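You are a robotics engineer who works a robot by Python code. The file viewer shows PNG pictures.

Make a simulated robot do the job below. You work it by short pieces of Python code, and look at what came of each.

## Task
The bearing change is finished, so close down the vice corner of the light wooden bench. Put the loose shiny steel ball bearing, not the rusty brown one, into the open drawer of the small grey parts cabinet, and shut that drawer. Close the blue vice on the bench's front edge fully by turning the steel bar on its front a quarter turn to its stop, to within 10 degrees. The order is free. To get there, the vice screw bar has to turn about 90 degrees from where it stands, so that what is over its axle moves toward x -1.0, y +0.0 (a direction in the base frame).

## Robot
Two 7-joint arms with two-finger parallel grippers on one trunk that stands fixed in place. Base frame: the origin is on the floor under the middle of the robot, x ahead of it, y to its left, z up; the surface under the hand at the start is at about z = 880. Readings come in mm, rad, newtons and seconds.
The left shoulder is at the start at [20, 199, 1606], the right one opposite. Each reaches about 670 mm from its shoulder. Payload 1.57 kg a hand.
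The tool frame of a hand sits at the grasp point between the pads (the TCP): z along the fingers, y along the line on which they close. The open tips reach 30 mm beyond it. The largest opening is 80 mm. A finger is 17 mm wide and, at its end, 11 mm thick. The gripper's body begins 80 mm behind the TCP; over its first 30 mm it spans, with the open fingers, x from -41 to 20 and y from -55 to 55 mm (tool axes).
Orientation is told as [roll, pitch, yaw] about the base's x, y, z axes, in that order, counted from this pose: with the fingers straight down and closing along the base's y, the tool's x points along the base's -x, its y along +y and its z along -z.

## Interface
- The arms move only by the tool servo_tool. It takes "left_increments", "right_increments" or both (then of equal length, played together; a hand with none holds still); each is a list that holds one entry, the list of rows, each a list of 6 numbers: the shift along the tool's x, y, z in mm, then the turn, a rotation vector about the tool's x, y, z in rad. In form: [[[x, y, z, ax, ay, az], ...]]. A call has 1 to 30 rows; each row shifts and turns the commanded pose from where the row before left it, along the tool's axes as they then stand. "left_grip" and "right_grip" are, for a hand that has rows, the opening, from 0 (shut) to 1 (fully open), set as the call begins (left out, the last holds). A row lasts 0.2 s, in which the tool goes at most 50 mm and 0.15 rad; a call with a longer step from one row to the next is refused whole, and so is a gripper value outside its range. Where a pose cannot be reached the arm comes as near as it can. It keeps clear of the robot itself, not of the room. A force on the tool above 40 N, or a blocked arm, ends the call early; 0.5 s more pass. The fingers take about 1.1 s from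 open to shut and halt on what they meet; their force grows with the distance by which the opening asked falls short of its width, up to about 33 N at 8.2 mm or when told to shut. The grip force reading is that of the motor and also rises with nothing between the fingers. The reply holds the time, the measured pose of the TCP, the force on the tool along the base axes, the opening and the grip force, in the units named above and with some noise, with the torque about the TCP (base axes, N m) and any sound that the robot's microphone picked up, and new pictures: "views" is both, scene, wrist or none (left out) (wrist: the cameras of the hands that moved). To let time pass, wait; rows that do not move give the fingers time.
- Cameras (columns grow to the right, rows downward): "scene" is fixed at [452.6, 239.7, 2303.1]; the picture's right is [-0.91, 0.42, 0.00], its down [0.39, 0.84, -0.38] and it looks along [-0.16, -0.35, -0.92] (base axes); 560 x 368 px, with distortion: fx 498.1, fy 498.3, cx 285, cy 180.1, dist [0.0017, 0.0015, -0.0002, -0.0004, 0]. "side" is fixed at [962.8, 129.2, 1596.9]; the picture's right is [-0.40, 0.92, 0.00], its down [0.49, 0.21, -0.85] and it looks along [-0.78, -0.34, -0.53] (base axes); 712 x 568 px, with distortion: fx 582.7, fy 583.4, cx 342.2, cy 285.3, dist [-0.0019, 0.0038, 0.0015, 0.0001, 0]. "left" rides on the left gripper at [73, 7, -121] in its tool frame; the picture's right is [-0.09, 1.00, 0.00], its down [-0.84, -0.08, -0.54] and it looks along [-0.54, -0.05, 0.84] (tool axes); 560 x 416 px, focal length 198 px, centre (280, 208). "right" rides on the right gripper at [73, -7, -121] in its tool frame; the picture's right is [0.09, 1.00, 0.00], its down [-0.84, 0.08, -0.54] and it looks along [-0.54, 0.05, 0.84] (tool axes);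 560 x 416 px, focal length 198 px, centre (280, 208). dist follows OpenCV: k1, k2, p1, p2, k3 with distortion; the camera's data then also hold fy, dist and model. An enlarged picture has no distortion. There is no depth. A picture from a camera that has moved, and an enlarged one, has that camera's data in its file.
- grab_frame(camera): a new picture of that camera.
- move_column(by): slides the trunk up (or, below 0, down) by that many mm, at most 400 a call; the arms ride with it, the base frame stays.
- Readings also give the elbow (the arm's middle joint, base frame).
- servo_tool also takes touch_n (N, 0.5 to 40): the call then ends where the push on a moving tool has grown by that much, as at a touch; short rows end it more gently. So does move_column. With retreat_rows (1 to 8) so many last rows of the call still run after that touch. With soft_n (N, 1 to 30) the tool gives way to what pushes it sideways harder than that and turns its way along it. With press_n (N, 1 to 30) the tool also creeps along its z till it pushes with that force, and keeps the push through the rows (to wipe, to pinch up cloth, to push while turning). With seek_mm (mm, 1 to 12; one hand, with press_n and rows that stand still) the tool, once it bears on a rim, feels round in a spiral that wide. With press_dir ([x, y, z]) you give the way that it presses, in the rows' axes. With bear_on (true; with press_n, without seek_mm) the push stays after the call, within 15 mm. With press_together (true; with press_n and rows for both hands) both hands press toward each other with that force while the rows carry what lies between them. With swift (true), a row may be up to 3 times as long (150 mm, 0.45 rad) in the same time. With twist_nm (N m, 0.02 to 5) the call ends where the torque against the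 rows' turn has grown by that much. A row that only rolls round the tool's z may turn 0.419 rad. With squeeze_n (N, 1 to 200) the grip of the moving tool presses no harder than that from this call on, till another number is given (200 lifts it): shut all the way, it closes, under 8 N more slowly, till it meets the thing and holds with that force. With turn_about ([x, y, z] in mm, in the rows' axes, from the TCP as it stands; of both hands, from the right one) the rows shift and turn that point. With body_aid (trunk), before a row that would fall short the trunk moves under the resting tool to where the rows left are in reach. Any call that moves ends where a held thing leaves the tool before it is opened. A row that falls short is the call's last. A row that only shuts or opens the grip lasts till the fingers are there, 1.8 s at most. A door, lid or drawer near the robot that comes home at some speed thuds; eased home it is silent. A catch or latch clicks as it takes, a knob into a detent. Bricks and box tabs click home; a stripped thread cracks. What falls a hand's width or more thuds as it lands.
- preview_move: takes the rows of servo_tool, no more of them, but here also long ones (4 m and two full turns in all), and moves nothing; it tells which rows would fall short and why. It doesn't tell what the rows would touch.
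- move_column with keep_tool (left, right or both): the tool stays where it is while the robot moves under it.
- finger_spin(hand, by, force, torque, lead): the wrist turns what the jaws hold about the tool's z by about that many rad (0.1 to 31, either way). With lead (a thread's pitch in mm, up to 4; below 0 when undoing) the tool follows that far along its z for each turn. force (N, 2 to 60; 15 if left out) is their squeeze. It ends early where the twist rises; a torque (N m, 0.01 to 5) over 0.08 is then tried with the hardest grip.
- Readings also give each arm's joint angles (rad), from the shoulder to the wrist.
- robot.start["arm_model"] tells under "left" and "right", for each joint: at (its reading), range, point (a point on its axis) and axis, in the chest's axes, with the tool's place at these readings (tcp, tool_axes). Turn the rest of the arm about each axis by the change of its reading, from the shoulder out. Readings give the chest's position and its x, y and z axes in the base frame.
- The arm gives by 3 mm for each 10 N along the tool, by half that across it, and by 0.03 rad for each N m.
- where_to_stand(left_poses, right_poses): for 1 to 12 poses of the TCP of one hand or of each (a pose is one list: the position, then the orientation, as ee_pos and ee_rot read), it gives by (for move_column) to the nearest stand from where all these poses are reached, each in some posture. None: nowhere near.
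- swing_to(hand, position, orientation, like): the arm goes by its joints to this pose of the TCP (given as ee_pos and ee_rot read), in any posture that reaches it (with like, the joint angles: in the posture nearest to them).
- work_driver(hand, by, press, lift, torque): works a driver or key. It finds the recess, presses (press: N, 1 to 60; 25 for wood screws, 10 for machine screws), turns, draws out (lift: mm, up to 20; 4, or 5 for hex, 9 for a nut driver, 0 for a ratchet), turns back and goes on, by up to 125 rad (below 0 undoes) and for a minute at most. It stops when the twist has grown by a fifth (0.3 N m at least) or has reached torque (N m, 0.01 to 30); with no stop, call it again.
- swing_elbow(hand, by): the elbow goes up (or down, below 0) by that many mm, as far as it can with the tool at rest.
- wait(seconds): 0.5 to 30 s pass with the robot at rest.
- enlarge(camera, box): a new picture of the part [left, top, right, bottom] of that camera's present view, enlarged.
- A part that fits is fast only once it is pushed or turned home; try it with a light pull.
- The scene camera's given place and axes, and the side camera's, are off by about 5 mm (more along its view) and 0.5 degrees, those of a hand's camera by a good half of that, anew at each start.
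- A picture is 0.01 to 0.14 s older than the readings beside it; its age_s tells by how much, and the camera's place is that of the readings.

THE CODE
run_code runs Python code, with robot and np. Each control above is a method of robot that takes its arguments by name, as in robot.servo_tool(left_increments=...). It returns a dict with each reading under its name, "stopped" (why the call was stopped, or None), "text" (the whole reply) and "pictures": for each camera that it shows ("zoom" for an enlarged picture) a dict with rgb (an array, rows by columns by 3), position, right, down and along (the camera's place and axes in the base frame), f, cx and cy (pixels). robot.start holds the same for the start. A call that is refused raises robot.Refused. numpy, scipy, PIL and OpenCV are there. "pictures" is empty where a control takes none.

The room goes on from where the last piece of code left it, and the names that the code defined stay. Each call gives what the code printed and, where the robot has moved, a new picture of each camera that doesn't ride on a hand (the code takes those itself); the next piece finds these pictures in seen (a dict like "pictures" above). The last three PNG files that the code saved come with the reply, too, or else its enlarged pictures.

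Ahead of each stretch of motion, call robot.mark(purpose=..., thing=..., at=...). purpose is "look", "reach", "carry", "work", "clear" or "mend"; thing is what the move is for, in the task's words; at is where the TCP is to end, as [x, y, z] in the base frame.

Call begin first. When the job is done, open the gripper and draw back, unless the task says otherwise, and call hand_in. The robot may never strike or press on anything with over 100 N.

Request:
begin()

```text
The code runs in /workdir/runs/start0.
t: 0.0
left_ee_pos: [239.1, -27.9, 1321.9]
left_ee_rot: [-0.001, 0.001, -0.003]
left_contact_force: [-0.1, 0.7, -0.3]
left_moment: [0.03, 0.0, 0.03]
left_grip_width: 80.0
left_gripper_force: 0.1
left_joint angles: [0.831, 0.01, -1.187, 1.815, 0.864, -2.011, 1.491]
left_elbow: [204.8, 177.7, 1449.7]
right_ee_pos: [268.0, -344.5, 1302.8]
right_ee_rot: [0.0, -0.002, -0.001]
right_contact_force: [-1.0, -0.8, -0.1]
right_moment: [0.0, -0.02, 0.01]
right_grip_width: 79.9
right_gripper_force: 0.0
right_joint angles: [0.258, 1.292, -0.459, 1.951, 1.248, -1.499, 0.49]
right_elbow: [63.4, -424.9, 1536.9]
trunk travel left (down, up): [-981.0, 259.0]
chest position: [-1.1, -0.2, 1605.6]
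chest axes: [[1.0, -0.0004, 0.0], [0.0004, 1.0, 0.0], [0.0, 0.0, 1.0]]
at 0 s; pictures: scene, side
```

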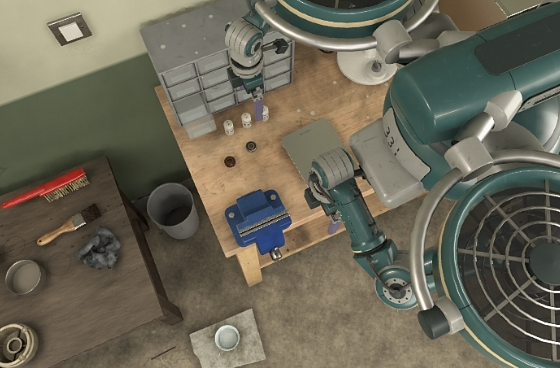

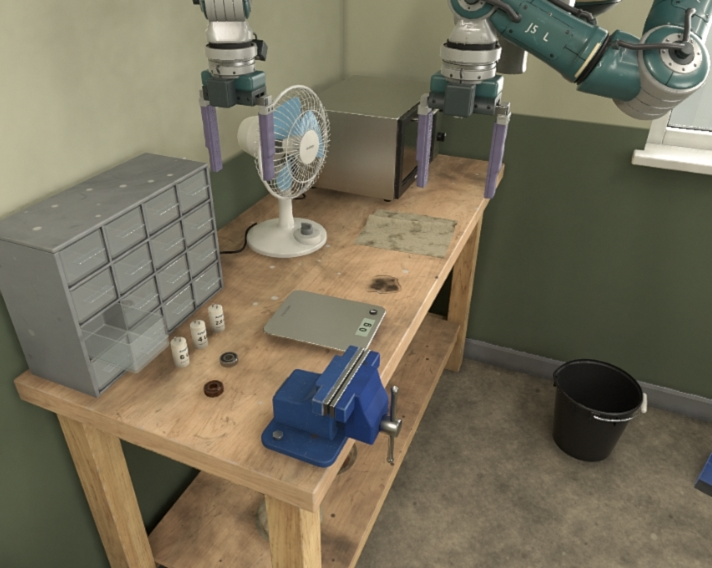

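```python
print(robot.start.keys())
print(robot.start["arm_model"])
from PIL import Image
def sv(p,name): Image.fromarray(np.asarray(p['rgb']).astype(np.uint8)).save(name)
Z={}
for n,(c,b) in dict(a=('side',[70,270,260,420]),b=('side',[250,330,430,480]),c=('scene',[160,80,290,180])).items():
    r=robot.enlarge(camera=c,box=b); Z[n]=r['pictures']['zoom']; sv(Z[n],n+'.png'); print(r['text']); print({k:v for k,v in Z[n].items() if k!='rgb'},Z[n]['rgb'].shape)
```

```text
dict_keys(['stopped', 'text', 't', 'left_ee_pos', 'left_ee_rot', 'left_contact_force', 'left_moment', 'left_grip_width', 'left_gripper_force', 'left_joint angles', 'left_elbow', 'right_ee_pos', 'right_ee_rot', 'right_contact_force', 'right_moment', 'right_grip_width', 'right_gripper_force', 'right_joint angles', 'right_elbow', 'trunk travel left (down, up)', 'chest position', 'chest axes', 'pictures', 'arm_model'])
{'left': {'at': [0.83113, 0.01065, -1.18717, 1.81602, 0.86307, -2.0101, 1.49016], 'range': [[-1.15192, 2.96706], [-0.40143, 2.56563], [-2.56563, 2.56563], [0.03491, 2.51327], [-2.86234, 2.86234], [-2.00713, 2.00713], [-3.00197, 3.00197]], 'point': [[20.0, 137.8, 0.0], [20.0, 198.9, 0.0], [73.0, 199.7, -48.4], [203.5, 177.2, -154.2], [229.0, 107.8, -139.5], [239.9, -27.6, -75.7], [239.9, -27.6, -130.7]], 'axis': [[0.0, -1.0, 0.0], [0.6741, 0.0, 0.7387], [-0.7386, -0.0106, 0.674], [-0.6222, -0.3742, -0.6877], [-0.0724, 0.9021, -0.4254], [-0.9968, -0.08, 0.0001], [0.0001, 0.0001, 1.0]], 'slides': [False, False, False, False, False, False, False], 'tcp': [239.9, -27.7, -285.7], 'tool_axes': [[-1.0, 0.0006, 0.0001], [0.0006, 1.0, -0.0001], [-0.0001, -0.0001, -1.0]]}, 'right': {'at': [0.25761, 1.29137, -0.45989, 1.95145, 1.24756, -1.49976, 0.49061], 'range': [[-1.15192, 2.96706], [-0.40143, 2.56563],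 [-2.56563, 2.56563], [0.03491, 2.51327], [-2.86234, 2.86234], [-2.00713, 2.00713], [-3.00197, 3.00197]], 'point': [[20.0, -137.8, 0.0], [20.0, -198.9, 0.0], [25.0, -267.9, -19.1], [62.4, -425.6, -68.6], [135.7, -414.6, -82.0], [267.7, -343.9, -92.8], [267.7, -343.9, -147.8]], 'axis': [[0.0, -1.0, 0.0], [-0.967, 0.0, -0.2548], [0.0703, -0.9612, -0.2668], [0.2097, -0.2472, 0.946], [0.8793, 0.4708, -0.0719], [0.4721, -0.8816, 0.0008], [-0.0004, -0.0011, -1.0]], 'slides': [False, False, False, False, False, False, False], 'tcp': [267.6, -344.1, -302.8], 'tool_axes': [[-1.0, -0.001, 0.0004], [-0.001, 1.0, -0.0011], [-0.0004, -0.0011, -1.0]]}}
3.74 times; it has an f, cx and cy of its own
{'position': array([ 962.8,  129.2, 1596.9]), 'right': array([-0.3985,  0.9172,  0.    ]), 'down': array([ 0.4888,  0.2124, -0.8461]), 'along': array([-0.776 , -0.3372, -0.533 ]), 'f': 2181.4, 'cx': 1019.4, 'cy': 62.8, 'age_s': 0.083} (571, 712, 3)
3.82 times; it has an f, cx and cy of its own
{'position': array([ 962.8,  129.2, 1596.9]), 'right': array([-0.3985,  0.9172,  0.    ]), 'down': array([ 0.4888,  0.2124, -0.8461]), 'along': array([-0.776 , -0.3372, -0.533 ]), 'f': 2223.9, 'cx': 364.3, 'cy': -170.4, 'age_s': 0.083} (571, 712, 3)
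3.69 times; it has an f, cx and cy of its own
{'position': array([ 452.6,  239.7, 2303.1]), 'right': array([-0.9085,  0.4179,  0.    ]), 'down': array([ 0.3865,  0.8403, -0.3801]), 'along': array([-0.1589, -0.3453, -0.9249]), 'f': 1839.2, 'cx': 501.2, 'cy': 369.3, 'age_s': 0.083} (369, 560, 3)
at 0 s; pictures: a.png, b.png, c.png
```

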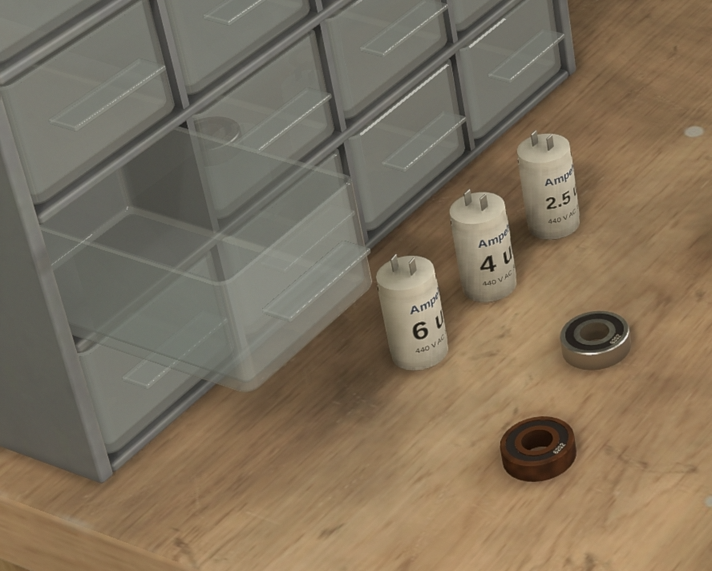

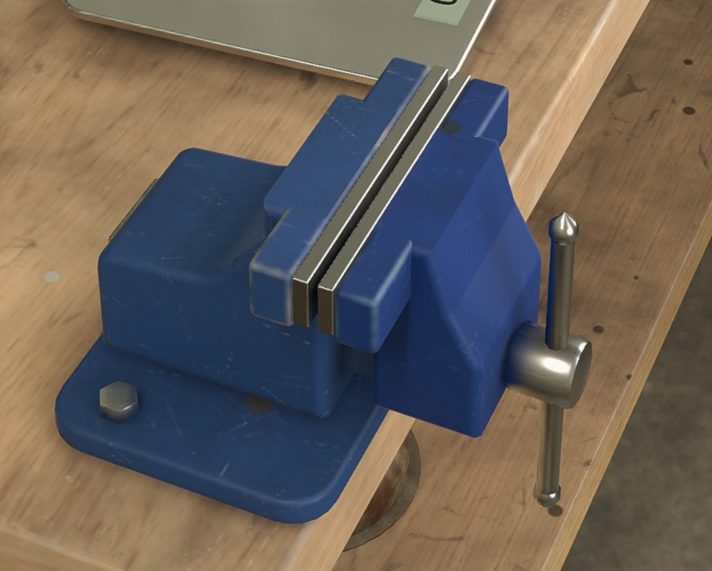

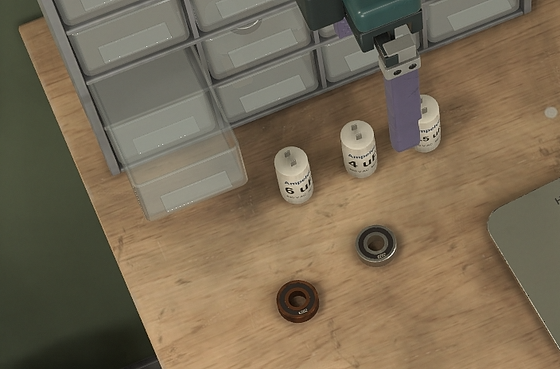

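```python
for n,(c,b) in dict(d=('scene',[215,180,315,275]),e=('scene',[165,90,245,150]),f=('side',[70,280,190,400])).items():
    r=robot.enlarge(camera=c,box=b); Z[n]=r['pictures']['zoom']; sv(Z[n],n+'.png'); print(r['text']); print({k:v for k,v in Z[n].items() if k!='rgb'},Z[n]['rgb'].shape)
```

```text
3.89 times; it has an f, cx and cy of its own
{'position': array([ 452.6,  239.7, 2303.1]), 'right': array([-0.9085,  0.4179,  0.    ]), 'down': array([ 0.3865,  0.8403, -0.3801]), 'along': array([-0.1589, -0.3453, -0.9249]), 'f': 1936.8, 'cx': 357.6, 'cy': 0.2, 'age_s': 0.083} (369, 560, 3)
6.15 times; it has an f, cx and cy of its own
{'position': array([ 452.6,  239.7, 2303.1]), 'right': array([-0.9085,  0.4179,  0.    ]), 'down': array([ 0.3865,  0.8403, -0.3801]), 'along': array([-0.1589, -0.3453, -0.9249]), 'f': 3065.3, 'cx': 772.0, 'cy': 554.0, 'age_s': 0.083} (369, 560, 3)
4.76 times; it has an f, cx and cy of its own
{'position': array([ 962.8,  129.2, 1596.9]), 'right': array([-0.3985,  0.9172,  0.    ]), 'down': array([ 0.4888,  0.2124, -0.8461]), 'along': array([-0.776 , -0.3372, -0.533 ]), 'f': 2774.1, 'cx': 1366.4, 'cy': 26.1, 'age_s': 0.083} (571, 712, 3)
at 0 s; pictures: d.png, e.png, f.png
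```

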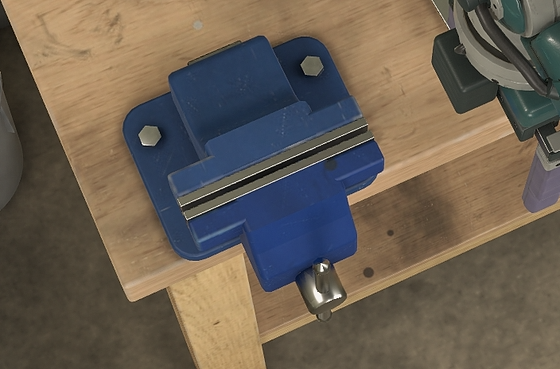

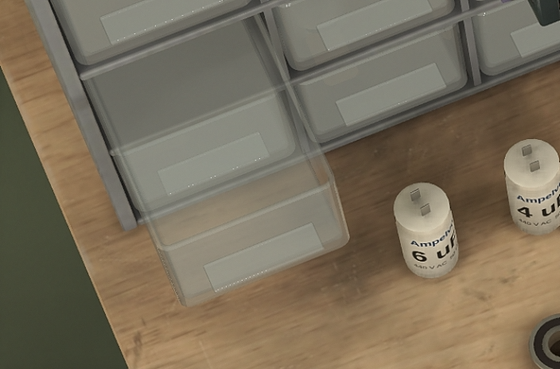

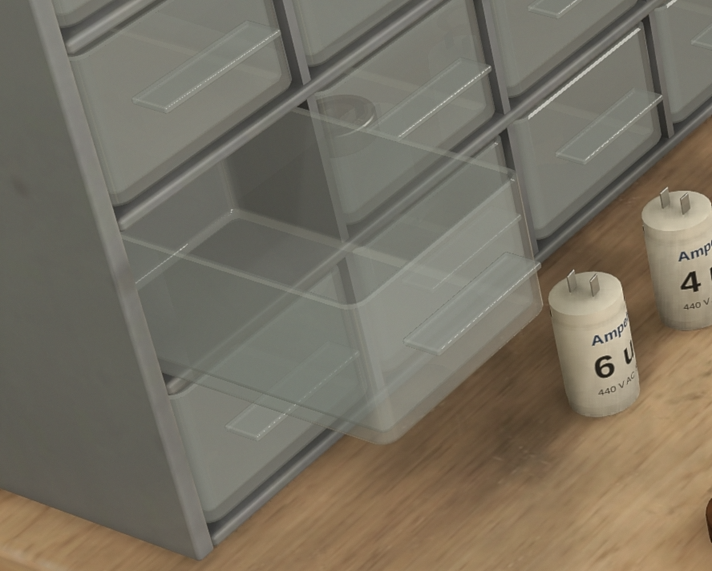

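```python
for c in ['left','right']:
    r=robot.grab_frame(camera=c); print(r['pictures'].keys()); Z[c+'0']=r['pictures'][c]; sv(Z[c+'0'],c+'0.png'); print({k:v for k,v in Z[c+'0'].items() if k!='rgb'})
```

```text
dict_keys(['left'])
{'position': array([ 168.5,  -21.7, 1443.4]), 'right': array([0.0939, 0.9956, 0.001 ]), 'down': array([ 0.8368, -0.0795,  0.5417]), 'along': array([ 0.5395, -0.0501, -0.8405]), 'f': 198.3, 'cx': 280.0, 'cy': 208.0, 'age_s': 0.038}
dict_keys(['right'])
{'position': array([ 196.2, -350.8, 1424.7]), 'right': array([-9.250e-02,  9.957e-01, -9.000e-04]), 'down': array([0.8368, 0.0783, 0.542 ]), 'along': array([ 0.5397,  0.0494, -0.8404]), 'f': 198.3, 'cx': 280.0, 'cy': 208.0, 'age_s': 0.039}
at 0 s; pictures: left0.png, right0.png
```

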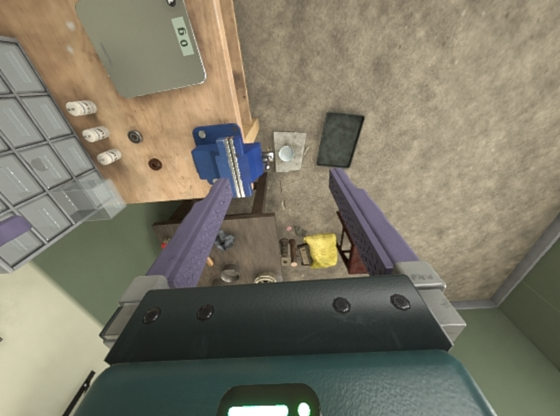

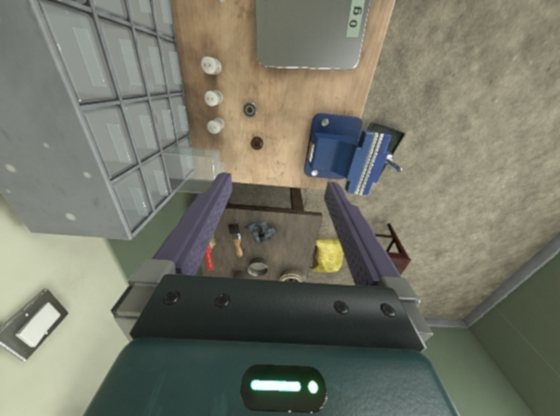

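```python
for n,(c,b) in dict(g=('right',[150,80,290,200]),h=('right',[300,100,420,200]),i=('left',[190,115,300,200])).items():
    r=robot.enlarge(camera=c,box=b); Z[n]=r['pictures']['zoom']; sv(Z[n],n+'.png'); print(r['text']); print({k:v for k,v in Z[n].items() if k!='rgb'},Z[n]['rgb'].shape)
```

```text
3.47 times; it has an f, cx and cy of its own
{'position': array([ 196.2, -350.8, 1424.7]), 'right': array([-9.250e-02,  9.957e-01, -9.000e-04]), 'down': array([0.8368, 0.0783, 0.542 ]), 'along': array([ 0.5397,  0.0494, -0.8404]), 'f': 687.5, 'cx': 488.0, 'cy': 443.7, 'age_s': 0.039} (416, 560, 3)
4.16 times; it has an f, cx and cy of its own
{'position': array([ 196.2, -350.8, 1424.7]), 'right': array([-9.250e-02,  9.957e-01, -9.000e-04]), 'down': array([0.8368, 0.0783, 0.542 ]), 'along': array([ 0.5397,  0.0494, -0.8404]), 'f': 825.0, 'cx': -52.8, 'cy': 449.3, 'age_s': 0.039} (416, 560, 3)
4.89 times; it has an f, cx and cy of its own
{'position': array([ 168.5,  -21.7, 1443.4]), 'right': array([0.0939, 0.9956, 0.001 ]), 'down': array([ 0.8368, -0.0795,  0.5417]), 'along': array([ 0.5395, -0.0501, -0.8405]), 'f': 970.6, 'cx': 451.3, 'cy': 455.2, 'age_s': 0.038} (416, 560, 3)
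at 0 s; pictures: g.png, h.png, i.png
```

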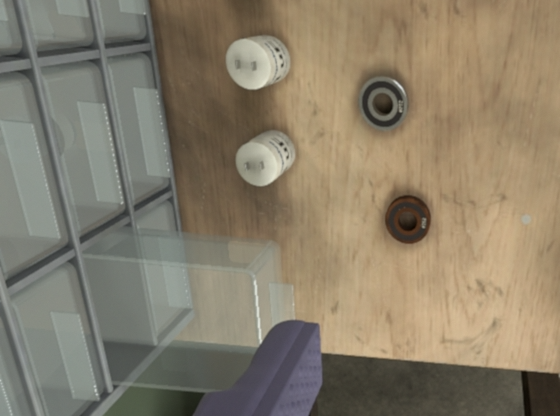

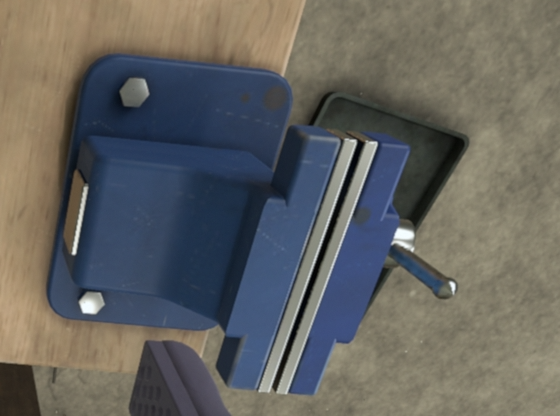

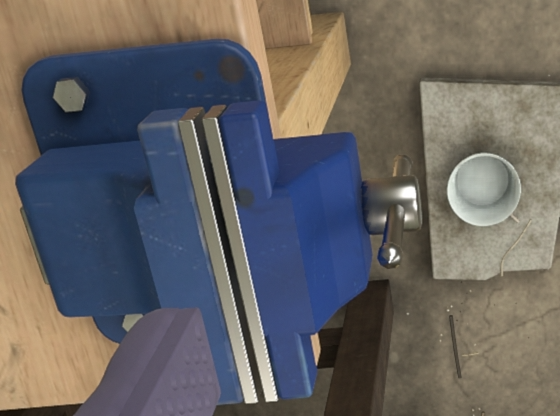

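```python
def ray(p,u,v):
    d=np.array(p['along'])+np.array(p['right'])*(u-p['cx'])/p['f']+np.array(p['down'])*(v-p['cy'])/p.get('fy',p['f'])
    return np.array(p['position'],float),d/np.linalg.norm(d)
def tri(obs,name=''):
    A=np.zeros((3,3));b=np.zeros(3);R=[]
    for k,u,v in obs:
        o,d=ray(Z[k],u,v);M=np.eye(3)-np.outer(d,d);A+=M;b+=M@o;R.append((o,M))
    x=np.linalg.solve(A,b)
    print(name,x.round(1),[round(float(np.linalg.norm(M@(x-o))),1) for o,M in R]);return x
def onp(k,u,v,val,ax=2):
    o,d=ray(Z[k],u,v);return o+d*(val-o[ax])/d[ax]
def proj(k,x):
    p=Z[k];d=np.array(x)-p['position'];z=d@p['along'];return np.array([p['cx']+p['f']*(d@p['right'])/z,p['cy']+p.get('fy',p['f'])*(d@p['down'])/z])
tri([('a',595.5,331),('c',376.5,243),('g',383,102)],'shiny top')
tri([('a',537.5,439),('c',298,299),('g',408,220)],'rusty top')
tri([('a',694,131.5),('c',551,113)],'spot1')
tri([('b',52,276.5),('d',198,24.5),('g',526,219.5)],'spot2')
tri([('b',118,394),('d',149,134.5),('h',92,303)],'bolt far')
tri([('d',311.5,65),('h',134,93),('i',68,96)],'bolt near')
tri([('b',564,228),('d',323,268),('h',446,288),('i',390,255)],'bar top ball')
tri([('b',547.5,494),('d',323.5,313),('i',402,164)],'bar bot ball')
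tri([('b',582,372),('d',327,300),('i',419,203)],'hub end')
tri([('b',293,279),('d',176,200),('h',258,391),('i',243,402)],'fixed jaw far')
tri([('b',433,66),('d',364,118),('h',341,139),('i',178,122)],'fixed jaw near')
tri([('b',333,290),('d',186,220),('h',289,394),('i',277,401)],'mov jaw far')
tri([('b',470,76),('d',374,137),('h',377,143),('i',219,118)],'mov jaw near')
tri([('f',515,174),('e',330,178),('g',254,270)],'drawer top front near')
tri([('f',354,306),('e',163,250)],'drawer top front far')
tri([('f',385,444),('e',185,308)],'drawer bottom front far')
tri([('f',541,305),('e',350,243),('g',277,243)],'drawer bottom front near')
tri([('f',540,264),('e',323,247),('g',294,285)],'handle near')
tri([('f',439,354),('e',214,291)],'handle far')
tri([('f',122,235),('e',84,80)],'drawer top back far at face')
tri([('f',296,109),('e',252,15),('g',83,256)],'drawer top back near at face')
tri([('f',204,559),('e',127,230),('g',192,318)],'cab bottom corner')
tri([('f',585,295),('e',420,204),('g',257,164)],'cap6 top')
```

```text
shiny top [ 259.9 -420.   899.3] [10.8, 12.6, 2.7]
rusty top [ 339.2 -400.5  898.9] [10.1, 11.9, 2.3]
spot1 [  63.2 -483.3  880.7] [12.0, 12.0]
spot2 [ 332.7 -310.2  887.8] [10.7, 11.3, 1.9]
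bolt far [ 401.9 -235.8  909.3] [10.0, 10.4, 0.9]
bolt near [ 268.7 -237.5  916.1] [6.3, 2.1, 6.2]
bar top ball [ 335.5  -66.9 1004.5] [8.3, 7.6, 3.2, 0.9]
bar bot ball [334.8 -67.9 854.6] [9.6, 10.7, 1.2]
hub end [334.8 -56.8 932.1] [9.8, 12.3, 2.5]
fixed jaw far [ 406.2 -151.6 1007.8] [9.3, 8.5, 1.4, 0.7]
fixed jaw near [ 265.1 -151.5 1007.5] [9.2, 8.7, 3.7, 1.2]
mov jaw far [ 406.1 -134.3 1009.2] [8.8, 9.1, 1.0, 0.8]
mov jaw near [ 265.1 -134.2 1008.1] [9.0, 10.1, 3.6, 2.2]
drawer top front near [ 342.1 -481.4 1028.9] [9.9, 14.7, 5.1]
drawer top front far [ 424.2 -486.8 1024.1] [10.6, 10.6]
drawer bottom front far [ 424.7 -487.3  963.7] [10.4, 10.4]
drawer bottom front near [ 342.5 -480.8  970. ] [9.6, 12.0, 3.1]
handle near [ 357.5 -463.2 1005.1] [10.1, 13.4, 3.9]
handle far [ 409.4 -470.   998.3] [11.3, 11.3]
drawer top back far at face [ 425.7 -588.1 1025. ] [11.3, 11.3]
drawer top back near at face [ 342.7 -580.5 1029.4] [9.5, 14.4, 5.4]
cab bottom corner [ 437.6 -578.   890.1] [11.6, 13.9, 3.4]
cap6 top [ 300.1 -499.9  939.9] [11.2, 14.8, 4.3]
at 0 s; pictures: none, as the robot has not moved
```

```python
from scipy.optimize import least_squares
from scipy.spatial.transform import Rotation as Rot
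r=robot.enlarge(camera='left',box=[50,90,190,230]); Z['j']=r['pictures']['zoom']; sv(Z['j'],'j.png')
print({k:v for k,v in Z['j'].items() if k!='rgb'})
r=robot.enlarge(camera='right',box=[150,130,240,200]); Z['k']=r['pictures']['zoom']; sv(Z['k'],'k.png')
r=robot.enlarge(camera='side',box=[0,130,270,410]); Z['l']=r['pictures']['zoom']; sv(Z['l'],'l.png')
```

```text
{'position': array([ 168.5,  -21.7, 1443.4]), 'right': array([0.0939, 0.9956, 0.001 ]), 'down': array([ 0.8368, -0.0795,  0.5417]), 'along': array([ 0.5395, -0.0501, -0.8405]), 'f': 589.3, 'cx': 755.4, 'cy': 350.6, 'age_s': 0.038}
at 0 s; pictures: j.png, k.png, l.png
```

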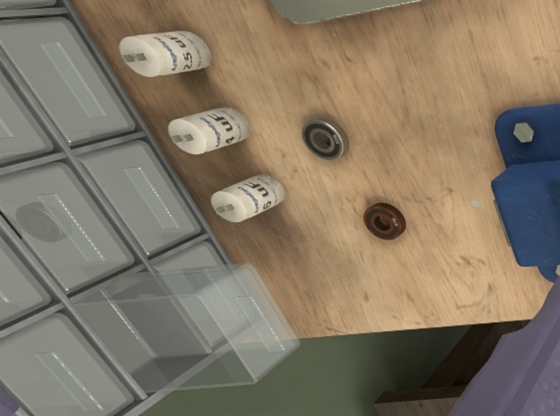

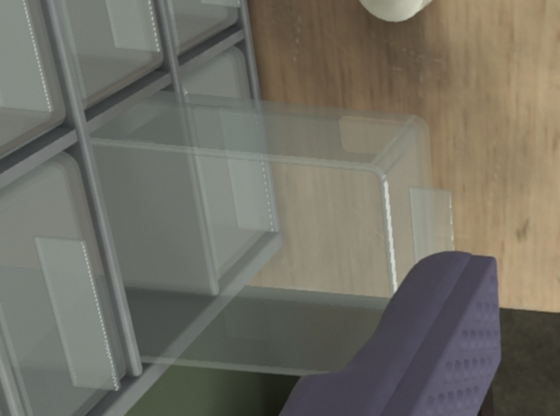

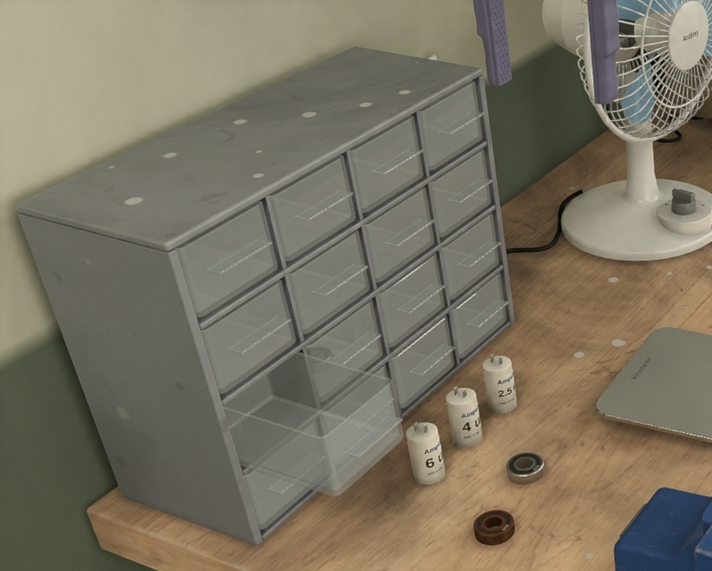

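```python
for c in ['scene','side']: Z[c+'0']=robot.start['pictures'][c]
camof=dict(a='side',b='side',f='side',l='side',side0='side',c='scene',d='scene',e='scene',scene0='scene',g='right',h='right',k='right',right0='right',i='left',j='left',left0='left')
OBS={
'shiny':[('a',595.5,331),('c',376.5,243),('g',383,102),('j',322,139)],
'rusty':[('a',537.5,439),('c',298,299),('g',408,220),('j',382.5,222)],
'spot1':[('a',694,131.5),('c',551,113)],
'spot2':[('b',52,276.5),('d',198,24.5),('g',526,219.5),('j',475.5,203.5)],
'boltfar':[('b',118,394),('d',149,134.5),('h',92,303)],
'boltnear':[('d',311.5,65),('h',134,93),('i',68,96)],
'ballT':[('b',564,228),('d',323,268),('h',446,288),('i',390,255)],
'ballB':[('b',547.5,494),('d',323.5,313),('i',402,164)],
'hubend':[('b',582,372),('d',327,300),('i',419,203)],
'fjf':[('b',293,279),('d',176,200),('h',258,391),('i',243,402)],
'fjn':[('b',433,66),('d',364,118),('h',341,139),('i',178,122)],
'mjf':[('b',333,290),('d',186,220),('h',289,394),('i',277,401)],
'mjn':[('b',470,76),('d',374,137),('h',377,143),('i',219,118)],
'dTFN':[('f',515,174),('e',330,178),('k',382,171)],
'dTFF':[('f',354,306),('e',163,250),('j',255,383)],
'dBFF':[('f',385,444),('e',185,308),('j',299,344)],
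'dBFN':[('f',541,305),('e',350,243),('k',424,120),('j',249,264)],
'hN':[('f',540,264),('e',323,247),('k',451,191)],
'hF':[('f',439,354),('e',214,291)],
'dTBF':[('f',122,235),('e',84,80)],
'dTBN':[('f',296,109),('e',252,15),('k',92,141)],
'cabBC':[('f',204,559),('e',127,230),('k',283,246)],
'cap6':[('f',585,295),('e',420,204),('g',257,164),('j',227,207)],
'cabTC':[('l',168,248),('right0',131,239),('scene0',148,55)],
}
cams=['side','scene','left','right']
CORR={c:np.zeros(6) for c in cams}
def cam(k,corr=None):
    p=Z[k];c=(corr or CORR)[camof[k]]
    Rm=np.array([p['right'],p['down'],p['along']]).T
    return np.array(p['position'])+Rm@c[:3],Rm@Rot.from_rotvec(c[3:]).as_matrix()
def proj(k,x,corr=None):
    p=Z[k];o,Rm=cam(k,corr);d=(np.array(x)-o)@Rm
    return np.stack([p['cx']+p['f']*d[...,0]/d[...,2],p['cy']+p.get('fy',p['f'])*d[...,1]/d[...,2]],-1)
def ray2(k,u,v):
    p=Z[k];o,Rm=cam(k);d=Rm@np.array([(u-p['cx'])/p['f'],(v-p['cy'])/p.get('fy',p['f']),1]);return o,d/np.linalg.norm(d)
def tri(obs,name=None):
    A=np.zeros((3,3));b=np.zeros(3);R=[]
    for k,u,v in obs:
        o,d=ray2(k,u,v);M=np.eye(3)-np.outer(d,d);A+=M;b+=M@o;R.append((o,M))
    x=np.linalg.solve(A,b)
    if name: print(name,x.round(1),[round(float(np.linalg.norm(M@(x-o))),1) for o,M in R])
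    return x
def onp(k,u,v,val,ax=2):
    o,d=ray2(k,u,v);return o+d*(val-o[ax])/d[ax]
def BA():
    global CORR,P
    names=list(OBS)
    x0=np.concatenate([np.concatenate([CORR[c] for c in cams])]+[tri(OBS[n]) for n in names])
    sig={c:np.array([3.5,3.5,6,.007,.007,.007])*(1 if c in('side','scene') else .55) for c in cams}
    def res(x):
        corr={c:x[6*i:6*i+6] for i,c in enumerate(cams)}
        r=[corr[c]/sig[c] for c in cams]
        for j,n in enumerate(names):
            X=x[24+3*j:27+3*j]
            for k,u,v in OBS[n]:
                r.append((proj(k,X,corr)-[u,v])/(1.5 if n[0] not in 'dh' else 3))
        return np.concatenate(r)
    s=least_squares(res,x0,loss='soft_l1',f_scale=2,x_scale='jac')
    CORR={c:s.x[6*i:6*i+6] for i,c in enumerate(cams)}
    P={n:s.x[24+3*j:27+3*j] for j,n in enumerate(names)}
    C=np.sqrt(np.diag(np.linalg.inv(s.jac.T@s.jac)))
    for c in cams: print(c,CORR[c][:3].round(1),np.degrees(CORR[c][3:]).round(2))
    for j,n in enumerate(names): print(n,P[n].round(1),C[24+3*j:27+3*j].round(1),[round(float(np.linalg.norm(proj(k,P[n])-[u,v])),1) for k,u,v in OBS[n]])
BA()
```

```text
side [-1.5  0.1 -5.2] [-0.09 -0.31  0.19]
scene [0.1 0.2 7.4] [-0.58  0.14  0.17]
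left [ 1.  -0.   2.4] [ 0.06  0.14 -0.03]
right [-0.5 -0.3 -5.3] [ 0.07 -0.04 -0.11]
shiny [ 260.1 -421.   889.3] [2.5 2.6 4.7] [0.4, 0.9, 0.7, 0.5]
rusty [ 340.7 -401.   889.8] [2.5 2.5 4.5] [1.0, 0.9, 0.6, 1.1]
spot1 [  70.  -477.2  879.1] [3.2 3.4 5.7] [0.4, 0.5]
spot2 [ 334.1 -309.4  878.6] [2.5 2.3 4.4] [0.0, 0.4, 0.3, 0.6]
boltfar [ 403.9 -234.2  901.4] [2.6 2.1 4.1] [0.3, 0.4, 0.8]
boltnear [ 269.7 -234.   900.9] [2.4 2.1 4.4] [0.4, 0.1, 0.3]
ballT [337.  -64.2 999.6] [2.2 1.9 3.4] [0.7, 2.0, 0.6, 0.5]
ballB [337.3 -65.2 847.1] [2.5 2.2 4.4] [0.4, 1.6, 0.6]
hubend [337.2 -53.6 925.3] [2.6 2.2 4.2] [0.9, 5.4, 2.3]
fjf [ 408.1 -149.1 1002.8] [2.4 1.9 3.4] [1.0, 1.5, 0.2, 1.9]
fjn [ 266.1 -149.3 1001.9] [2.2 1.8 3.5] [0.9, 1.7, 1.4, 0.3]
mjf [ 408.2 -131.8 1004.1] [2.4 1.9 3.4] [0.5, 0.5, 1.5, 0.6]
mjn [ 266.2 -131.6 1002.3] [2.2 1.8 3.5] [0.6, 1.3, 0.5, 1.5]
dTFN [ 344.5 -481.8 1022.9] [2.5 2.7 3.9] [1.2, 2.8, 0.9]
dTFF [ 429.3 -480.8 1023.8] [2.7 3.  4. ] [0.8, 1.3, 0.5]
dBFF [ 429.4 -482.3  962.4] [2.8 3.1 4.4] [1.8, 2.6, 1.3]
dBFN [ 344.1 -481.9  962.6] [2.5 2.8 4.3] [1.0, 3.7, 1.1, 1.4]
hN [ 359.2 -464.2  997.6] [2.5 2.6 4. ] [0.4, 0.6, 0.2]
hF [ 414.3 -464.2  997.4] [2.9 3.1 4.4] [0.6, 0.9]
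dTBF [ 431.2 -580.6 1025.4] [3.  3.7 4.4] [0.8, 1.1]
dTBN [ 343.9 -581.8 1023.1] [2.6 3.2 4.2] [2.1, 2.9, 2.5]
cabBC [ 439.7 -578.7  882.1] [2.8 3.3 4.7] [0.3, 0.8, 0.5]
cap6 [ 301.1 -501.5  931.1] [2.5 2.9 4.5] [1.6, 1.8, 0.5, 1.1]
cabTC [ 438.7 -579.9 1177.1] [3.  3.5 3.4] [1.5, 0.8, 22.3]
at 0 s; pictures: none, as the robot has not moved
```

```python
del OBS['cabTC'][2]
for n,(c,b) in dict(m=('side',[150,0,340,200]),n=('side',[390,0,712,210]),o=('scene',[230,0,560,368])).items():
    r=robot.enlarge(camera=c,box=b); Z[n]=r['pictures']['zoom']; camof[n]=c; sv(Z[n],n+'.png'); print(r['text'])
```

```text
2.85 times; it has an f, cx and cy of its own
2.21 times; it has an f, cx and cy of its own
1.00 times; it has an f, cx and cy of its own
at 0 s; pictures: m.png, n.png, o.png
```

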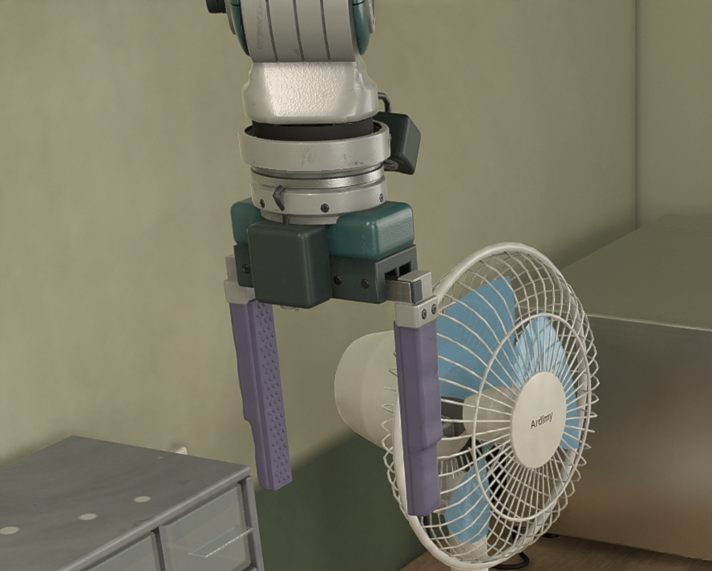

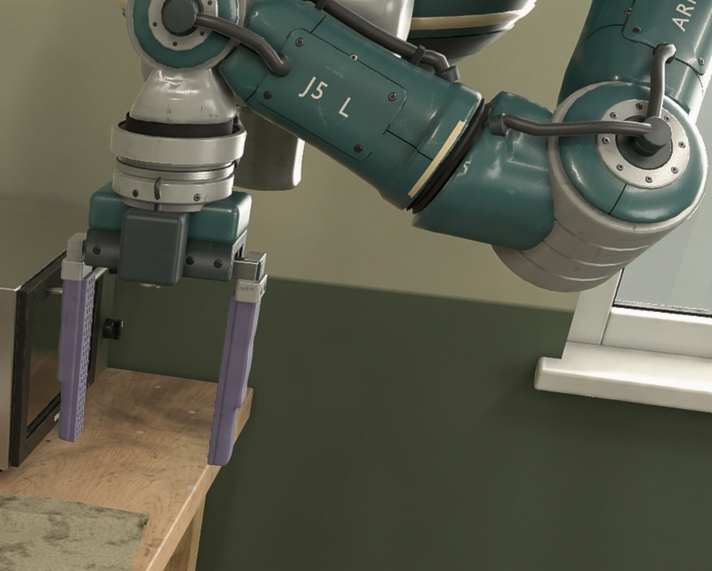

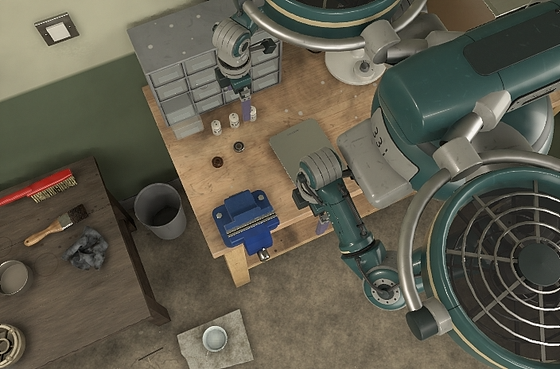

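```python
R0=np.diag([-1.,1,-1])
def rpy2R(r): return Rot.from_euler('xyz',r).as_matrix()@R0
def R2rpy(R): return Rot.from_matrix(R@R0.T).as_euler('xyz')
S=robot.start
for h,k in (('right','m'),('left','n')):
    p=np.array(S[h+'_ee_pos']);R=rpy2R(S[h+'_ee_rot'])
    for t in ([-8.5,40,30],[8.5,51,30],[-8.5,-40,30],[8.5,-40,30],[-8.5,-51,30]): print(h,t,proj(k,p+R@t).round(1))
for z in (1300,1350,1400,1450,1500): print(z,onp('scene0',349,140,z).round(),onp('scene0',388,206,z).round(),onp('n',298,187,z).round())
print('fan base',onp('side0',287,240,890).round(),onp('scene0',367,62,890).round())
b=onp('side0',287,240,890); print('fan top',onp('side0',300,86,b[1]+30,1).round())
print('microwave',onp('side0',394,199,890).round()); b=onp('side0',394,199,890); print(onp('side0',398,121,b[1],1).round())
print('bench corner',onp('side0',318,488,880).round(),onp('side0',503,161,880).round())
def mk(z,x):
    z=np.array(z,float);z/=np.linalg.norm(z);x=np.array(x,float);x=x-z*(x@z);x/=np.linalg.norm(x);return np.array([x,np.cross(z,x),z]).T
def tilt(deg):
    a=np.radians(deg);return mk([0,-np.sin(a),-np.cos(a)],[0,np.cos(a),-np.sin(a)])
def pose(p,R): return [float(v) for v in list(p)+list(R2rpy(R))]
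for t in (10,15,20,30):
    print(t,robot.where_to_stand(right_poses=[pose([260,-413,912],tilt(t)),pose([387,-505,1000],tilt(t)),pose([387,-500,1075],tilt(t))])['text'])
for t in (40,50,60):
    print(t,robot.where_to_stand(right_poses=[pose([387,-440,1030],tilt(t)),pose([387,-560,1030],tilt(t))])['text'])
```

```text
right [-8.5, 40, 30] [403.4 514.6]
right [8.5, 51, 30] [438.2 506.3]
right [-8.5, -40, 30] [273.1 492.3]
right [8.5, -40, 30] [291.  481.6]
right [-8.5, -51, 30] [255.8 489.3]
left [-8.5, 40, 30] [203.5 457.1]
left [8.5, 51, 30] [228.1 449.5]
left [-8.5, -40, 30] [ 73.3 436.4]
left [8.5, -40, 30] [ 81.4 426.6]
left [-8.5, -51, 30] [ 56.1 433.6]
1300 [ 113. -150. 1300.] [ 110.   22. 1300.] [-453.  -43. 1300.]
1350 [ 130. -131. 1350.] [ 128.   33. 1350.] [-216.  -14. 1350.]
1400 [ 147. -111. 1400.] [ 145.   44. 1400.] [  21.   14. 1400.]
1450 [ 164.  -92. 1450.] [ 162.   54. 1450.] [ 258.   43. 1450.]
1500 [ 181.  -72. 1500.] [ 179.   65. 1500.] [ 495.   72. 1500.]
fan base [-204. -545.  890.] [-216. -542.  890.]
fan top [-257. -515. 1270.]
microwave [-558. -375.  890.]
[-563. -375. 1121.]
bench corner [ 458. -137.  880.] [-1031.  -141.   880.]
10 by: None
15 by: None
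20 by: -400.0
30 by: -400.0
40 by: -400.0
50 by: -400.0
60 by: -500.0
at 0 s; pictures: scene, side
```

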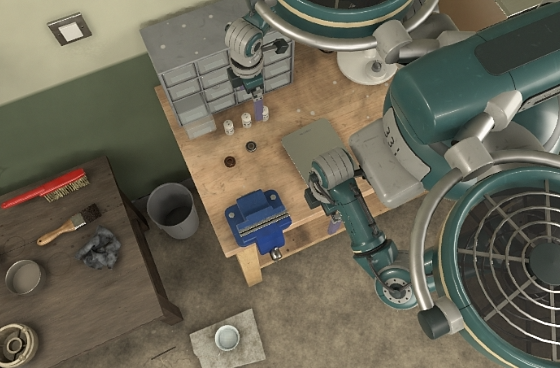

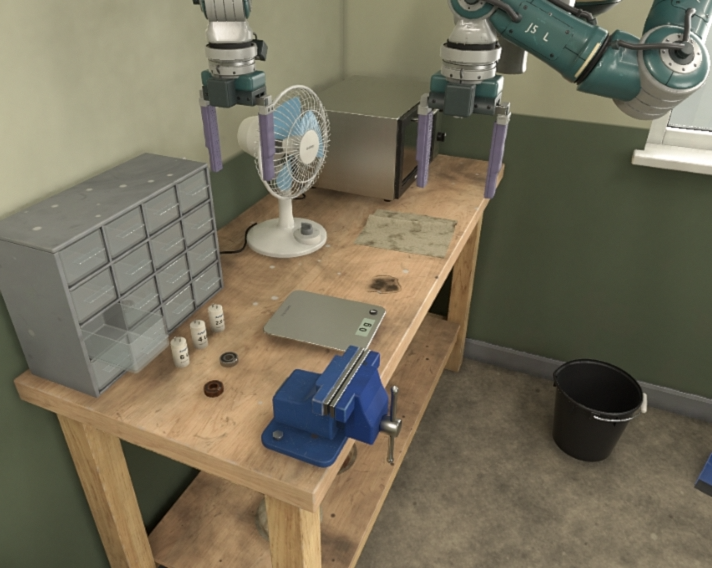

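```python
for z in (1600,1650,1700,1750,1800,1850): print(z,'mounts',onp('scene0',467,155,z).round(),onp('scene0',395,38,z).round(),'Lrot c',onp('scene0',541,255,z).round(),'Lrim',onp('scene0',440,262,z).round(),'Rrim low',onp('scene0',335,42,z).round(), 'hoop',onp('scene0',430,322,z).round())
AM=robot.start['arm_model']
def fk(h,q,chest):
    m=AM[h];T=np.eye(4);pts=[]
    for i in range(7):
        a=np.array(m['axis'][i]);a/=np.linalg.norm(a);p=np.array(m['point'][i])
        pts.append((T@np.r_[p,1])[:3]+chest)
        Ti=np.eye(4);Ti[:3,:3]=Rot.from_rotvec(a*(q[i]-m['at'][i])).as_matrix();Ti[:3,3]=p-Ti[:3,:3]@p;T=T@Ti
    return (T@np.r_[m['tcp'],1])[:3]+chest,T[:3,:3]@np.array(m['tool_axes']).T,np.array(pts)
def ik(h,p,R,chest,q0,w=0.5):
    lo,hi=np.array(AM[h]['range']).T
    q0=np.clip(q0,lo+.021,hi-.021)
    def f(q):
        pp,RR,_=fk(h,q,chest);return np.r_[pp-p,200*Rot.from_matrix(RR@R.T).as_rotvec(),w*(q-q0)]
    s=least_squares(f,q0,bounds=(lo+.02,hi-.02));return s.x,np.linalg.norm(s.fun[:6])
qR=np.array(S['right_joint angles']);qL=np.array(S['left_joint angles'])
for dz in (-250,-300,-350,-400):
    ch=np.array([-1,0,1606+dz])
    print('dz',dz)
    for nm,p,R in [('pick',[260,-411,912],tilt(20)),('over',[387,-500,1075],tilt(20)),('in',[387,-505,1000],tilt(20)),('push0',[387,-440,1030],tilt(45)),('push1',[387,-560,1030],tilt(45))]:
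        q,e=ik('right',np.array(p),R,ch,qR);print(' ',nm,q.round(2),round(e,1),fk('right',q,ch)[2][3].round())
```

```text
1600 mounts [  62.   66. 1600.] [  55. -171. 1600.] Lrot c [  52.  242. 1600.] Lrim [ 187.  191. 1600.] Rrim low [ 151. -207. 1600.] hoop [ 243.  255. 1600.]
1650 mounts [  90.   78. 1650.] [  83. -142. 1650.] Lrot c [  81.  242. 1650.] Lrim [ 206.  194. 1650.] Rrim low [ 172. -175. 1650.] hoop [ 258.  254. 1650.]
1700 mounts [ 118.   90. 1700.] [ 112. -113. 1700.] Lrot c [ 109.  242. 1700.] Lrim [ 225.  197. 1700.] Rrim low [ 194. -143. 1700.] hoop [ 273.  253. 1700.]
1750 mounts [ 146.  103. 1750.] [ 140.  -83. 1750.] Lrot c [ 138.  241. 1750.] Lrim [ 244.  201. 1750.] Rrim low [ 216. -111. 1750.] hoop [ 288.  251. 1750.]
1800 mounts [ 174.  115. 1800.] [ 169.  -54. 1800.] Lrot c [ 167.  241. 1800.] Lrim [ 263.  204. 1800.] Rrim low [ 237.  -79. 1800.] hoop [ 303.  250. 1800.]
1850 mounts [ 202.  127. 1850.] [ 197.  -25. 1850.] Lrot c [ 195.  241. 1850.] Lrim [ 282.  207. 1850.] Rrim low [ 259.  -47. 1850.] hoop [ 318.  249. 1850.]
dz -250
  pick [ 0.05  0.81 -0.38  1.5   0.45 -1.39  1.86] 0.0 [  53. -365. 1185.]
  over [ 0.97  0.82 -0.62  0.84  0.62 -1.56  1.37] 0.0 [ 174. -364. 1275.]
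  in [ 1.07  0.61 -0.81  0.23  0.69 -1.14  1.24] 1.0 [ 209. -321. 1273.]
  push0 [ 0.73  0.62 -0.76  1.11  0.13 -1.67  1.81] 0.0 [ 170. -324. 1217.]
  push1 [ 0.98  0.65 -0.91  0.43  0.29 -1.14  1.58] 0.0 [ 197. -327. 1256.]
dz -300
  pick [ 0.02  0.92 -0.31  1.71  0.55 -1.55  1.9 ] 0.0 [  47. -384. 1155.]
  over [ 1.05  0.86 -0.6   0.93  0.62 -1.71  1.35] 0.0 [ 174. -371. 1242.]
  in [ 0.97  0.78 -0.66  0.71  0.62 -1.45  1.34] 0.0 [ 180. -356. 1221.]
  push0 [ 0.77  0.69 -0.71  1.28  0.16 -1.83  1.74] 0.0 [ 170. -338. 1180.]
  push1 [ 0.91  0.79 -0.74  0.81  0.24 -1.4   1.52] 0.0 [ 174. -356. 1211.]
dz -350
  pick [ 0.02  1.03 -0.23  1.87  0.67 -1.68  1.93] 0.0 [  47. -400. 1127.]
  over [ 1.18  0.87 -0.62  0.94  0.6  -1.83  1.3 ] 0.0 [ 180. -373. 1213.]
  in [ 1.02  0.85 -0.62  0.86  0.62 -1.62  1.34] 0.0 [ 175. -368. 1185.]
  push0 [ 0.85  0.74 -0.69  1.39  0.19 -1.97  1.67] 0.0 [ 174. -347. 1147.]
  push1 [ 0.96  0.86 -0.69  0.96  0.25 -1.56  1.45] 0.0 [ 169. -369. 1175.]
dz -400
  pick [ 0.06  1.14 -0.17  1.99  0.81 -1.79  1.97] 0.0 [  51. -414. 1103.]
  over [ 1.36  0.85 -0.66  0.88  0.56 -1.93  1.23] 0.0 [ 189. -369. 1191.]
  in [ 1.13  0.87 -0.61  0.91  0.61 -1.76  1.31] 0.0 [ 178. -372. 1154.]
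  push0 [ 1.23  0.9  -1.16  1.44  0.59 -1.99  1.85] 0.0 [ 180. -371. 1160.]
  push1 [ 1.05  0.89 -0.67  1.03  0.25 -1.68  1.37] 0.0 [ 171. -375. 1143.]
at 0 s; pictures: none, as the robot has not moved
```

```python
AX=np.array([337.1,-64.6,923.4])
def vicepose(ang,pitch=25,r=48,depth=20,back=0):
    a=np.radians(pitch);R=mk([0,-np.cos(a),-np.sin(a)],[0,0,1])
    p=np.array([0,0,r])-R[:,2]*(depth+back)
    Q=Rot.from_rotvec([0,-np.radians(ang),0]).as_matrix()
    return AX+Q@p,Q@R
for dz in (-300,-320):
    ch=np.array([-1,0,1606+dz]);print(dz)
    for t in (15,18,20):
        for nm,tip in [('pick',[260,-421,883]),('over',[387,-520,1045]),('in',[387,-527,968])]:
            R=tilt(t);q,e=ik('right',np.array(tip)-30*R[:,2],R,ch,qR);print(' ',t,nm,q.round(2),round(e,1))
    for pitch in (15,25,35):
        q=qL
        for ang,back in ((0,60),(0,0),(45,0),(95,0),(95,60)):
            p,R=vicepose(ang,pitch,back=back);q,e=ik('left',p,R,ch,q);print('  vice',pitch,ang,back,q.round(2),round(e,1),fk('left',q,ch)[2][[3,5]].round().tolist())
```

```text
-300
  15 pick [ 0.01  0.96 -0.28  1.68  0.68 -1.49  1.85] 0.0
  15 over [ 1.17  0.84 -0.65  0.68  0.68 -1.63  1.21] 0.0
  15 in [ 1.19  0.69 -0.76  0.23  0.73 -1.27  1.1 ] 2.4
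  18 pick [ 0.02  0.94 -0.29  1.7   0.6  -1.52  1.88] 0.0
  18 over [ 1.11  0.85 -0.63  0.8   0.64 -1.66  1.27] 0.0
  18 in [ 1.09  0.73 -0.73  0.44  0.68 -1.34  1.21] 0.0
  20 pick [ 0.02  0.92 -0.31  1.71  0.54 -1.55  1.9 ] 0.0
  20 over [ 1.08  0.86 -0.62  0.86  0.62 -1.67  1.31] 0.0
  20 in [ 1.03  0.76 -0.7   0.56  0.64 -1.37  1.28] 0.0
  vice 15 0 60 [ 0.33  0.16 -0.17  1.19  1.52 -1.45  1.52] 0.0 [[120.0, 232.0, 1090.0], [337.0, 216.0, 1046.0]]
  vice 15 0 0 [ 0.36  0.02 -0.24  1.07  1.44 -1.34  1.47] 0.0 [[127.0, 198.0, 1091.0], [337.0, 158.0, 1031.0]]
  vice 15 45 0 [ 0.04  0.02 -0.2   1.34  1.48 -1.17  0.63] 0.0 [[53.0, 198.0, 1068.0], [261.0, 158.0, 999.0]]
  vice 15 95 0 [ 0.13 -0.1  -0.    0.75  1.7  -1.31 -0.8 ] 0.0 [[76.0, 176.0, 1073.0], [230.0, 158.0, 914.0]]
  vice 15 95 60 [ 0.05  0.02  0.04  0.87  1.74 -1.42 -0.76] 0.0 [[56.0, 206.0, 1068.0], [215.0, 216.0, 913.0]]
  vice 25 0 60 [ 0.32  0.18 -0.22  1.43  1.35 -1.45  1.78] 0.0 [[118.0, 235.0, 1090.0], [337.0, 198.0, 1094.0]]
  vice 25 0 0 [ 0.34  0.05 -0.31  1.28  1.26 -1.33  1.72] 0.0 [[123.0, 202.0, 1089.0], [337.0, 144.0, 1069.0]]
  vice 25 45 0 [-0.08  0.08 -0.31  1.61  1.29 -0.96  0.88] 0.0 [[26.0, 209.0, 1066.0], [234.0, 144.0, 1026.0]]
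  vice 25 95 0 [-0.03 -0.16  0.05  0.92  1.73 -1.2  -0.84] 0.0 [[37.0, 161.0, 1069.0], [192.0, 144.0, 911.0]]
  vice 25 95 60 [-0.14 -0.05  0.1   1.05  1.78 -1.31 -0.79] 0.0 [[10.0, 188.0, 1066.0], [167.0, 198.0, 908.0]]
  vice 35 0 60 [ 0.37  0.17 -0.29  1.58  1.17 -1.51  2.  ] 0.0 [[127.0, 232.0, 1094.0], [337.0, 173.0, 1138.0]]
  vice 35 0 0 [ 0.37  0.05 -0.38  1.41  1.07 -1.37  1.93] 0.0 [[129.0, 201.0, 1092.0], [337.0, 124.0, 1103.0]]
  vice 35 45 0 [-0.1   0.2  -0.51  1.8   0.98 -0.72  1.29] 0.0 [[18.0, 234.0, 1068.0], [210.0, 124.0, 1051.0]]
  vice 35 95 0 [ 0.15  0.27 -1.18  1.    0.32  0.78  1.51] 0.0 [[65.0, 240.0, 1073.0], [158.0, 124.0, 908.0]]
  vice 35 95 60 [ 0.05  0.45 -1.17  1.14  0.32  0.85  1.49] 0.0 [[40.0, 280.0, 1081.0], [124.0, 173.0, 905.0]]
-320
  15 pick [ 0.    1.01 -0.25  1.75  0.72 -1.54  1.87] 0.0
  15 over [ 1.22  0.85 -0.65  0.7   0.67 -1.69  1.2 ] 0.0
  15 in [ 1.19  0.73 -0.75  0.35  0.72 -1.37  1.13] 0.1
  18 pick [ 0.01  0.98 -0.26  1.77  0.64 -1.58  1.9 ] 0.0
  18 over [ 1.16  0.86 -0.63  0.81  0.63 -1.71  1.26] 0.0
  18 in [ 1.08  0.78 -0.69  0.57  0.66 -1.43  1.24] 0.0
  20 pick [ 0.02  0.96 -0.28  1.78  0.59 -1.6   1.91] 0.0
  20 over [ 1.12  0.87 -0.62  0.87  0.61 -1.72  1.29] 0.0
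  20 in [ 1.03  0.8  -0.67  0.66  0.63 -1.46  1.29] 0.0
  vice 15 0 60 [ 0.31  0.16 -0.15  1.3   1.5  -1.48  1.61] 0.0 [[116.0, 233.0, 1069.0], [337.0, 216.0, 1046.0]]
  vice 15 0 0 [ 0.34  0.03 -0.23  1.2   1.42 -1.36  1.57] 0.0 [[122.0, 200.0, 1068.0], [337.0, 158.0, 1031.0]]
  vice 15 45 0 [ 0.01  0.03 -0.2   1.46  1.44 -1.17  0.74] 0.0 [[48.0, 200.0, 1047.0], [261.0, 158.0, 999.0]]
  vice 15 95 0 [ 0.04 -0.09 -0.03  0.99  1.67 -1.29 -0.65] 0.0 [[54.0, 176.0, 1049.0], [230.0, 158.0, 914.0]]
  vice 15 95 60 [-0.03  0.03  0.03  1.08  1.73 -1.4  -0.62] 0.0 [[37.0, 206.0, 1046.0], [215.0, 216.0, 913.0]]
  vice 25 0 60 [ 0.33  0.17 -0.2   1.51  1.33 -1.49  1.85] 0.0 [[119.0, 235.0, 1070.0], [337.0, 198.0, 1094.0]]
  vice 25 0 0 [ 0.34  0.05 -0.3   1.37  1.24 -1.37  1.8 ] 0.0 [[123.0, 202.0, 1069.0], [337.0, 144.0, 1069.0]]
  vice 25 45 0 [-0.08  0.09 -0.32  1.71  1.24 -0.97  0.99] 0.0 [[24.0, 213.0, 1046.0], [234.0, 144.0, 1026.0]]
  vice 25 95 0 [-0.11 -0.16  0.01  1.13  1.7  -1.17 -0.71] 0.0 [[19.0, 161.0, 1048.0], [192.0, 144.0, 911.0]]
  vice 25 95 60 [-0.21 -0.05  0.08  1.23  1.76 -1.28 -0.68] 0.0 [[-6.0, 188.0, 1047.0], [167.0, 198.0, 908.0]]
  vice 35 0 60 [ 0.38  0.16 -0.27  1.64  1.16 -1.57  2.07] 0.0 [[131.0, 230.0, 1076.0], [337.0, 173.0, 1138.0]]
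  vice 35 0 0 [ 0.38  0.05 -0.37  1.49  1.06 -1.42  2.  ] 0.0 [[131.0, 200.0, 1073.0], [337.0, 124.0, 1103.0]]
  vice 35 45 0 [-0.1   0.21 -0.5   1.89  0.91 -0.78  1.4 ] 0.0 [[18.0, 236.0, 1048.0], [210.0, 124.0, 1051.0]]
  vice 35 95 0 [ 0.11  0.34 -1.13  1.19  0.3   0.66  1.5 ] 0.0 [[56.0, 256.0, 1055.0], [158.0, 124.0, 908.0]]
  vice 35 95 60 [ 0.    0.51 -1.11  1.31  0.31  0.75  1.49] 0.0 [[31.0, 295.0, 1066.0], [124.0, 173.0, 905.0]]
at 0 s; pictures: none, as the robot has not moved
```

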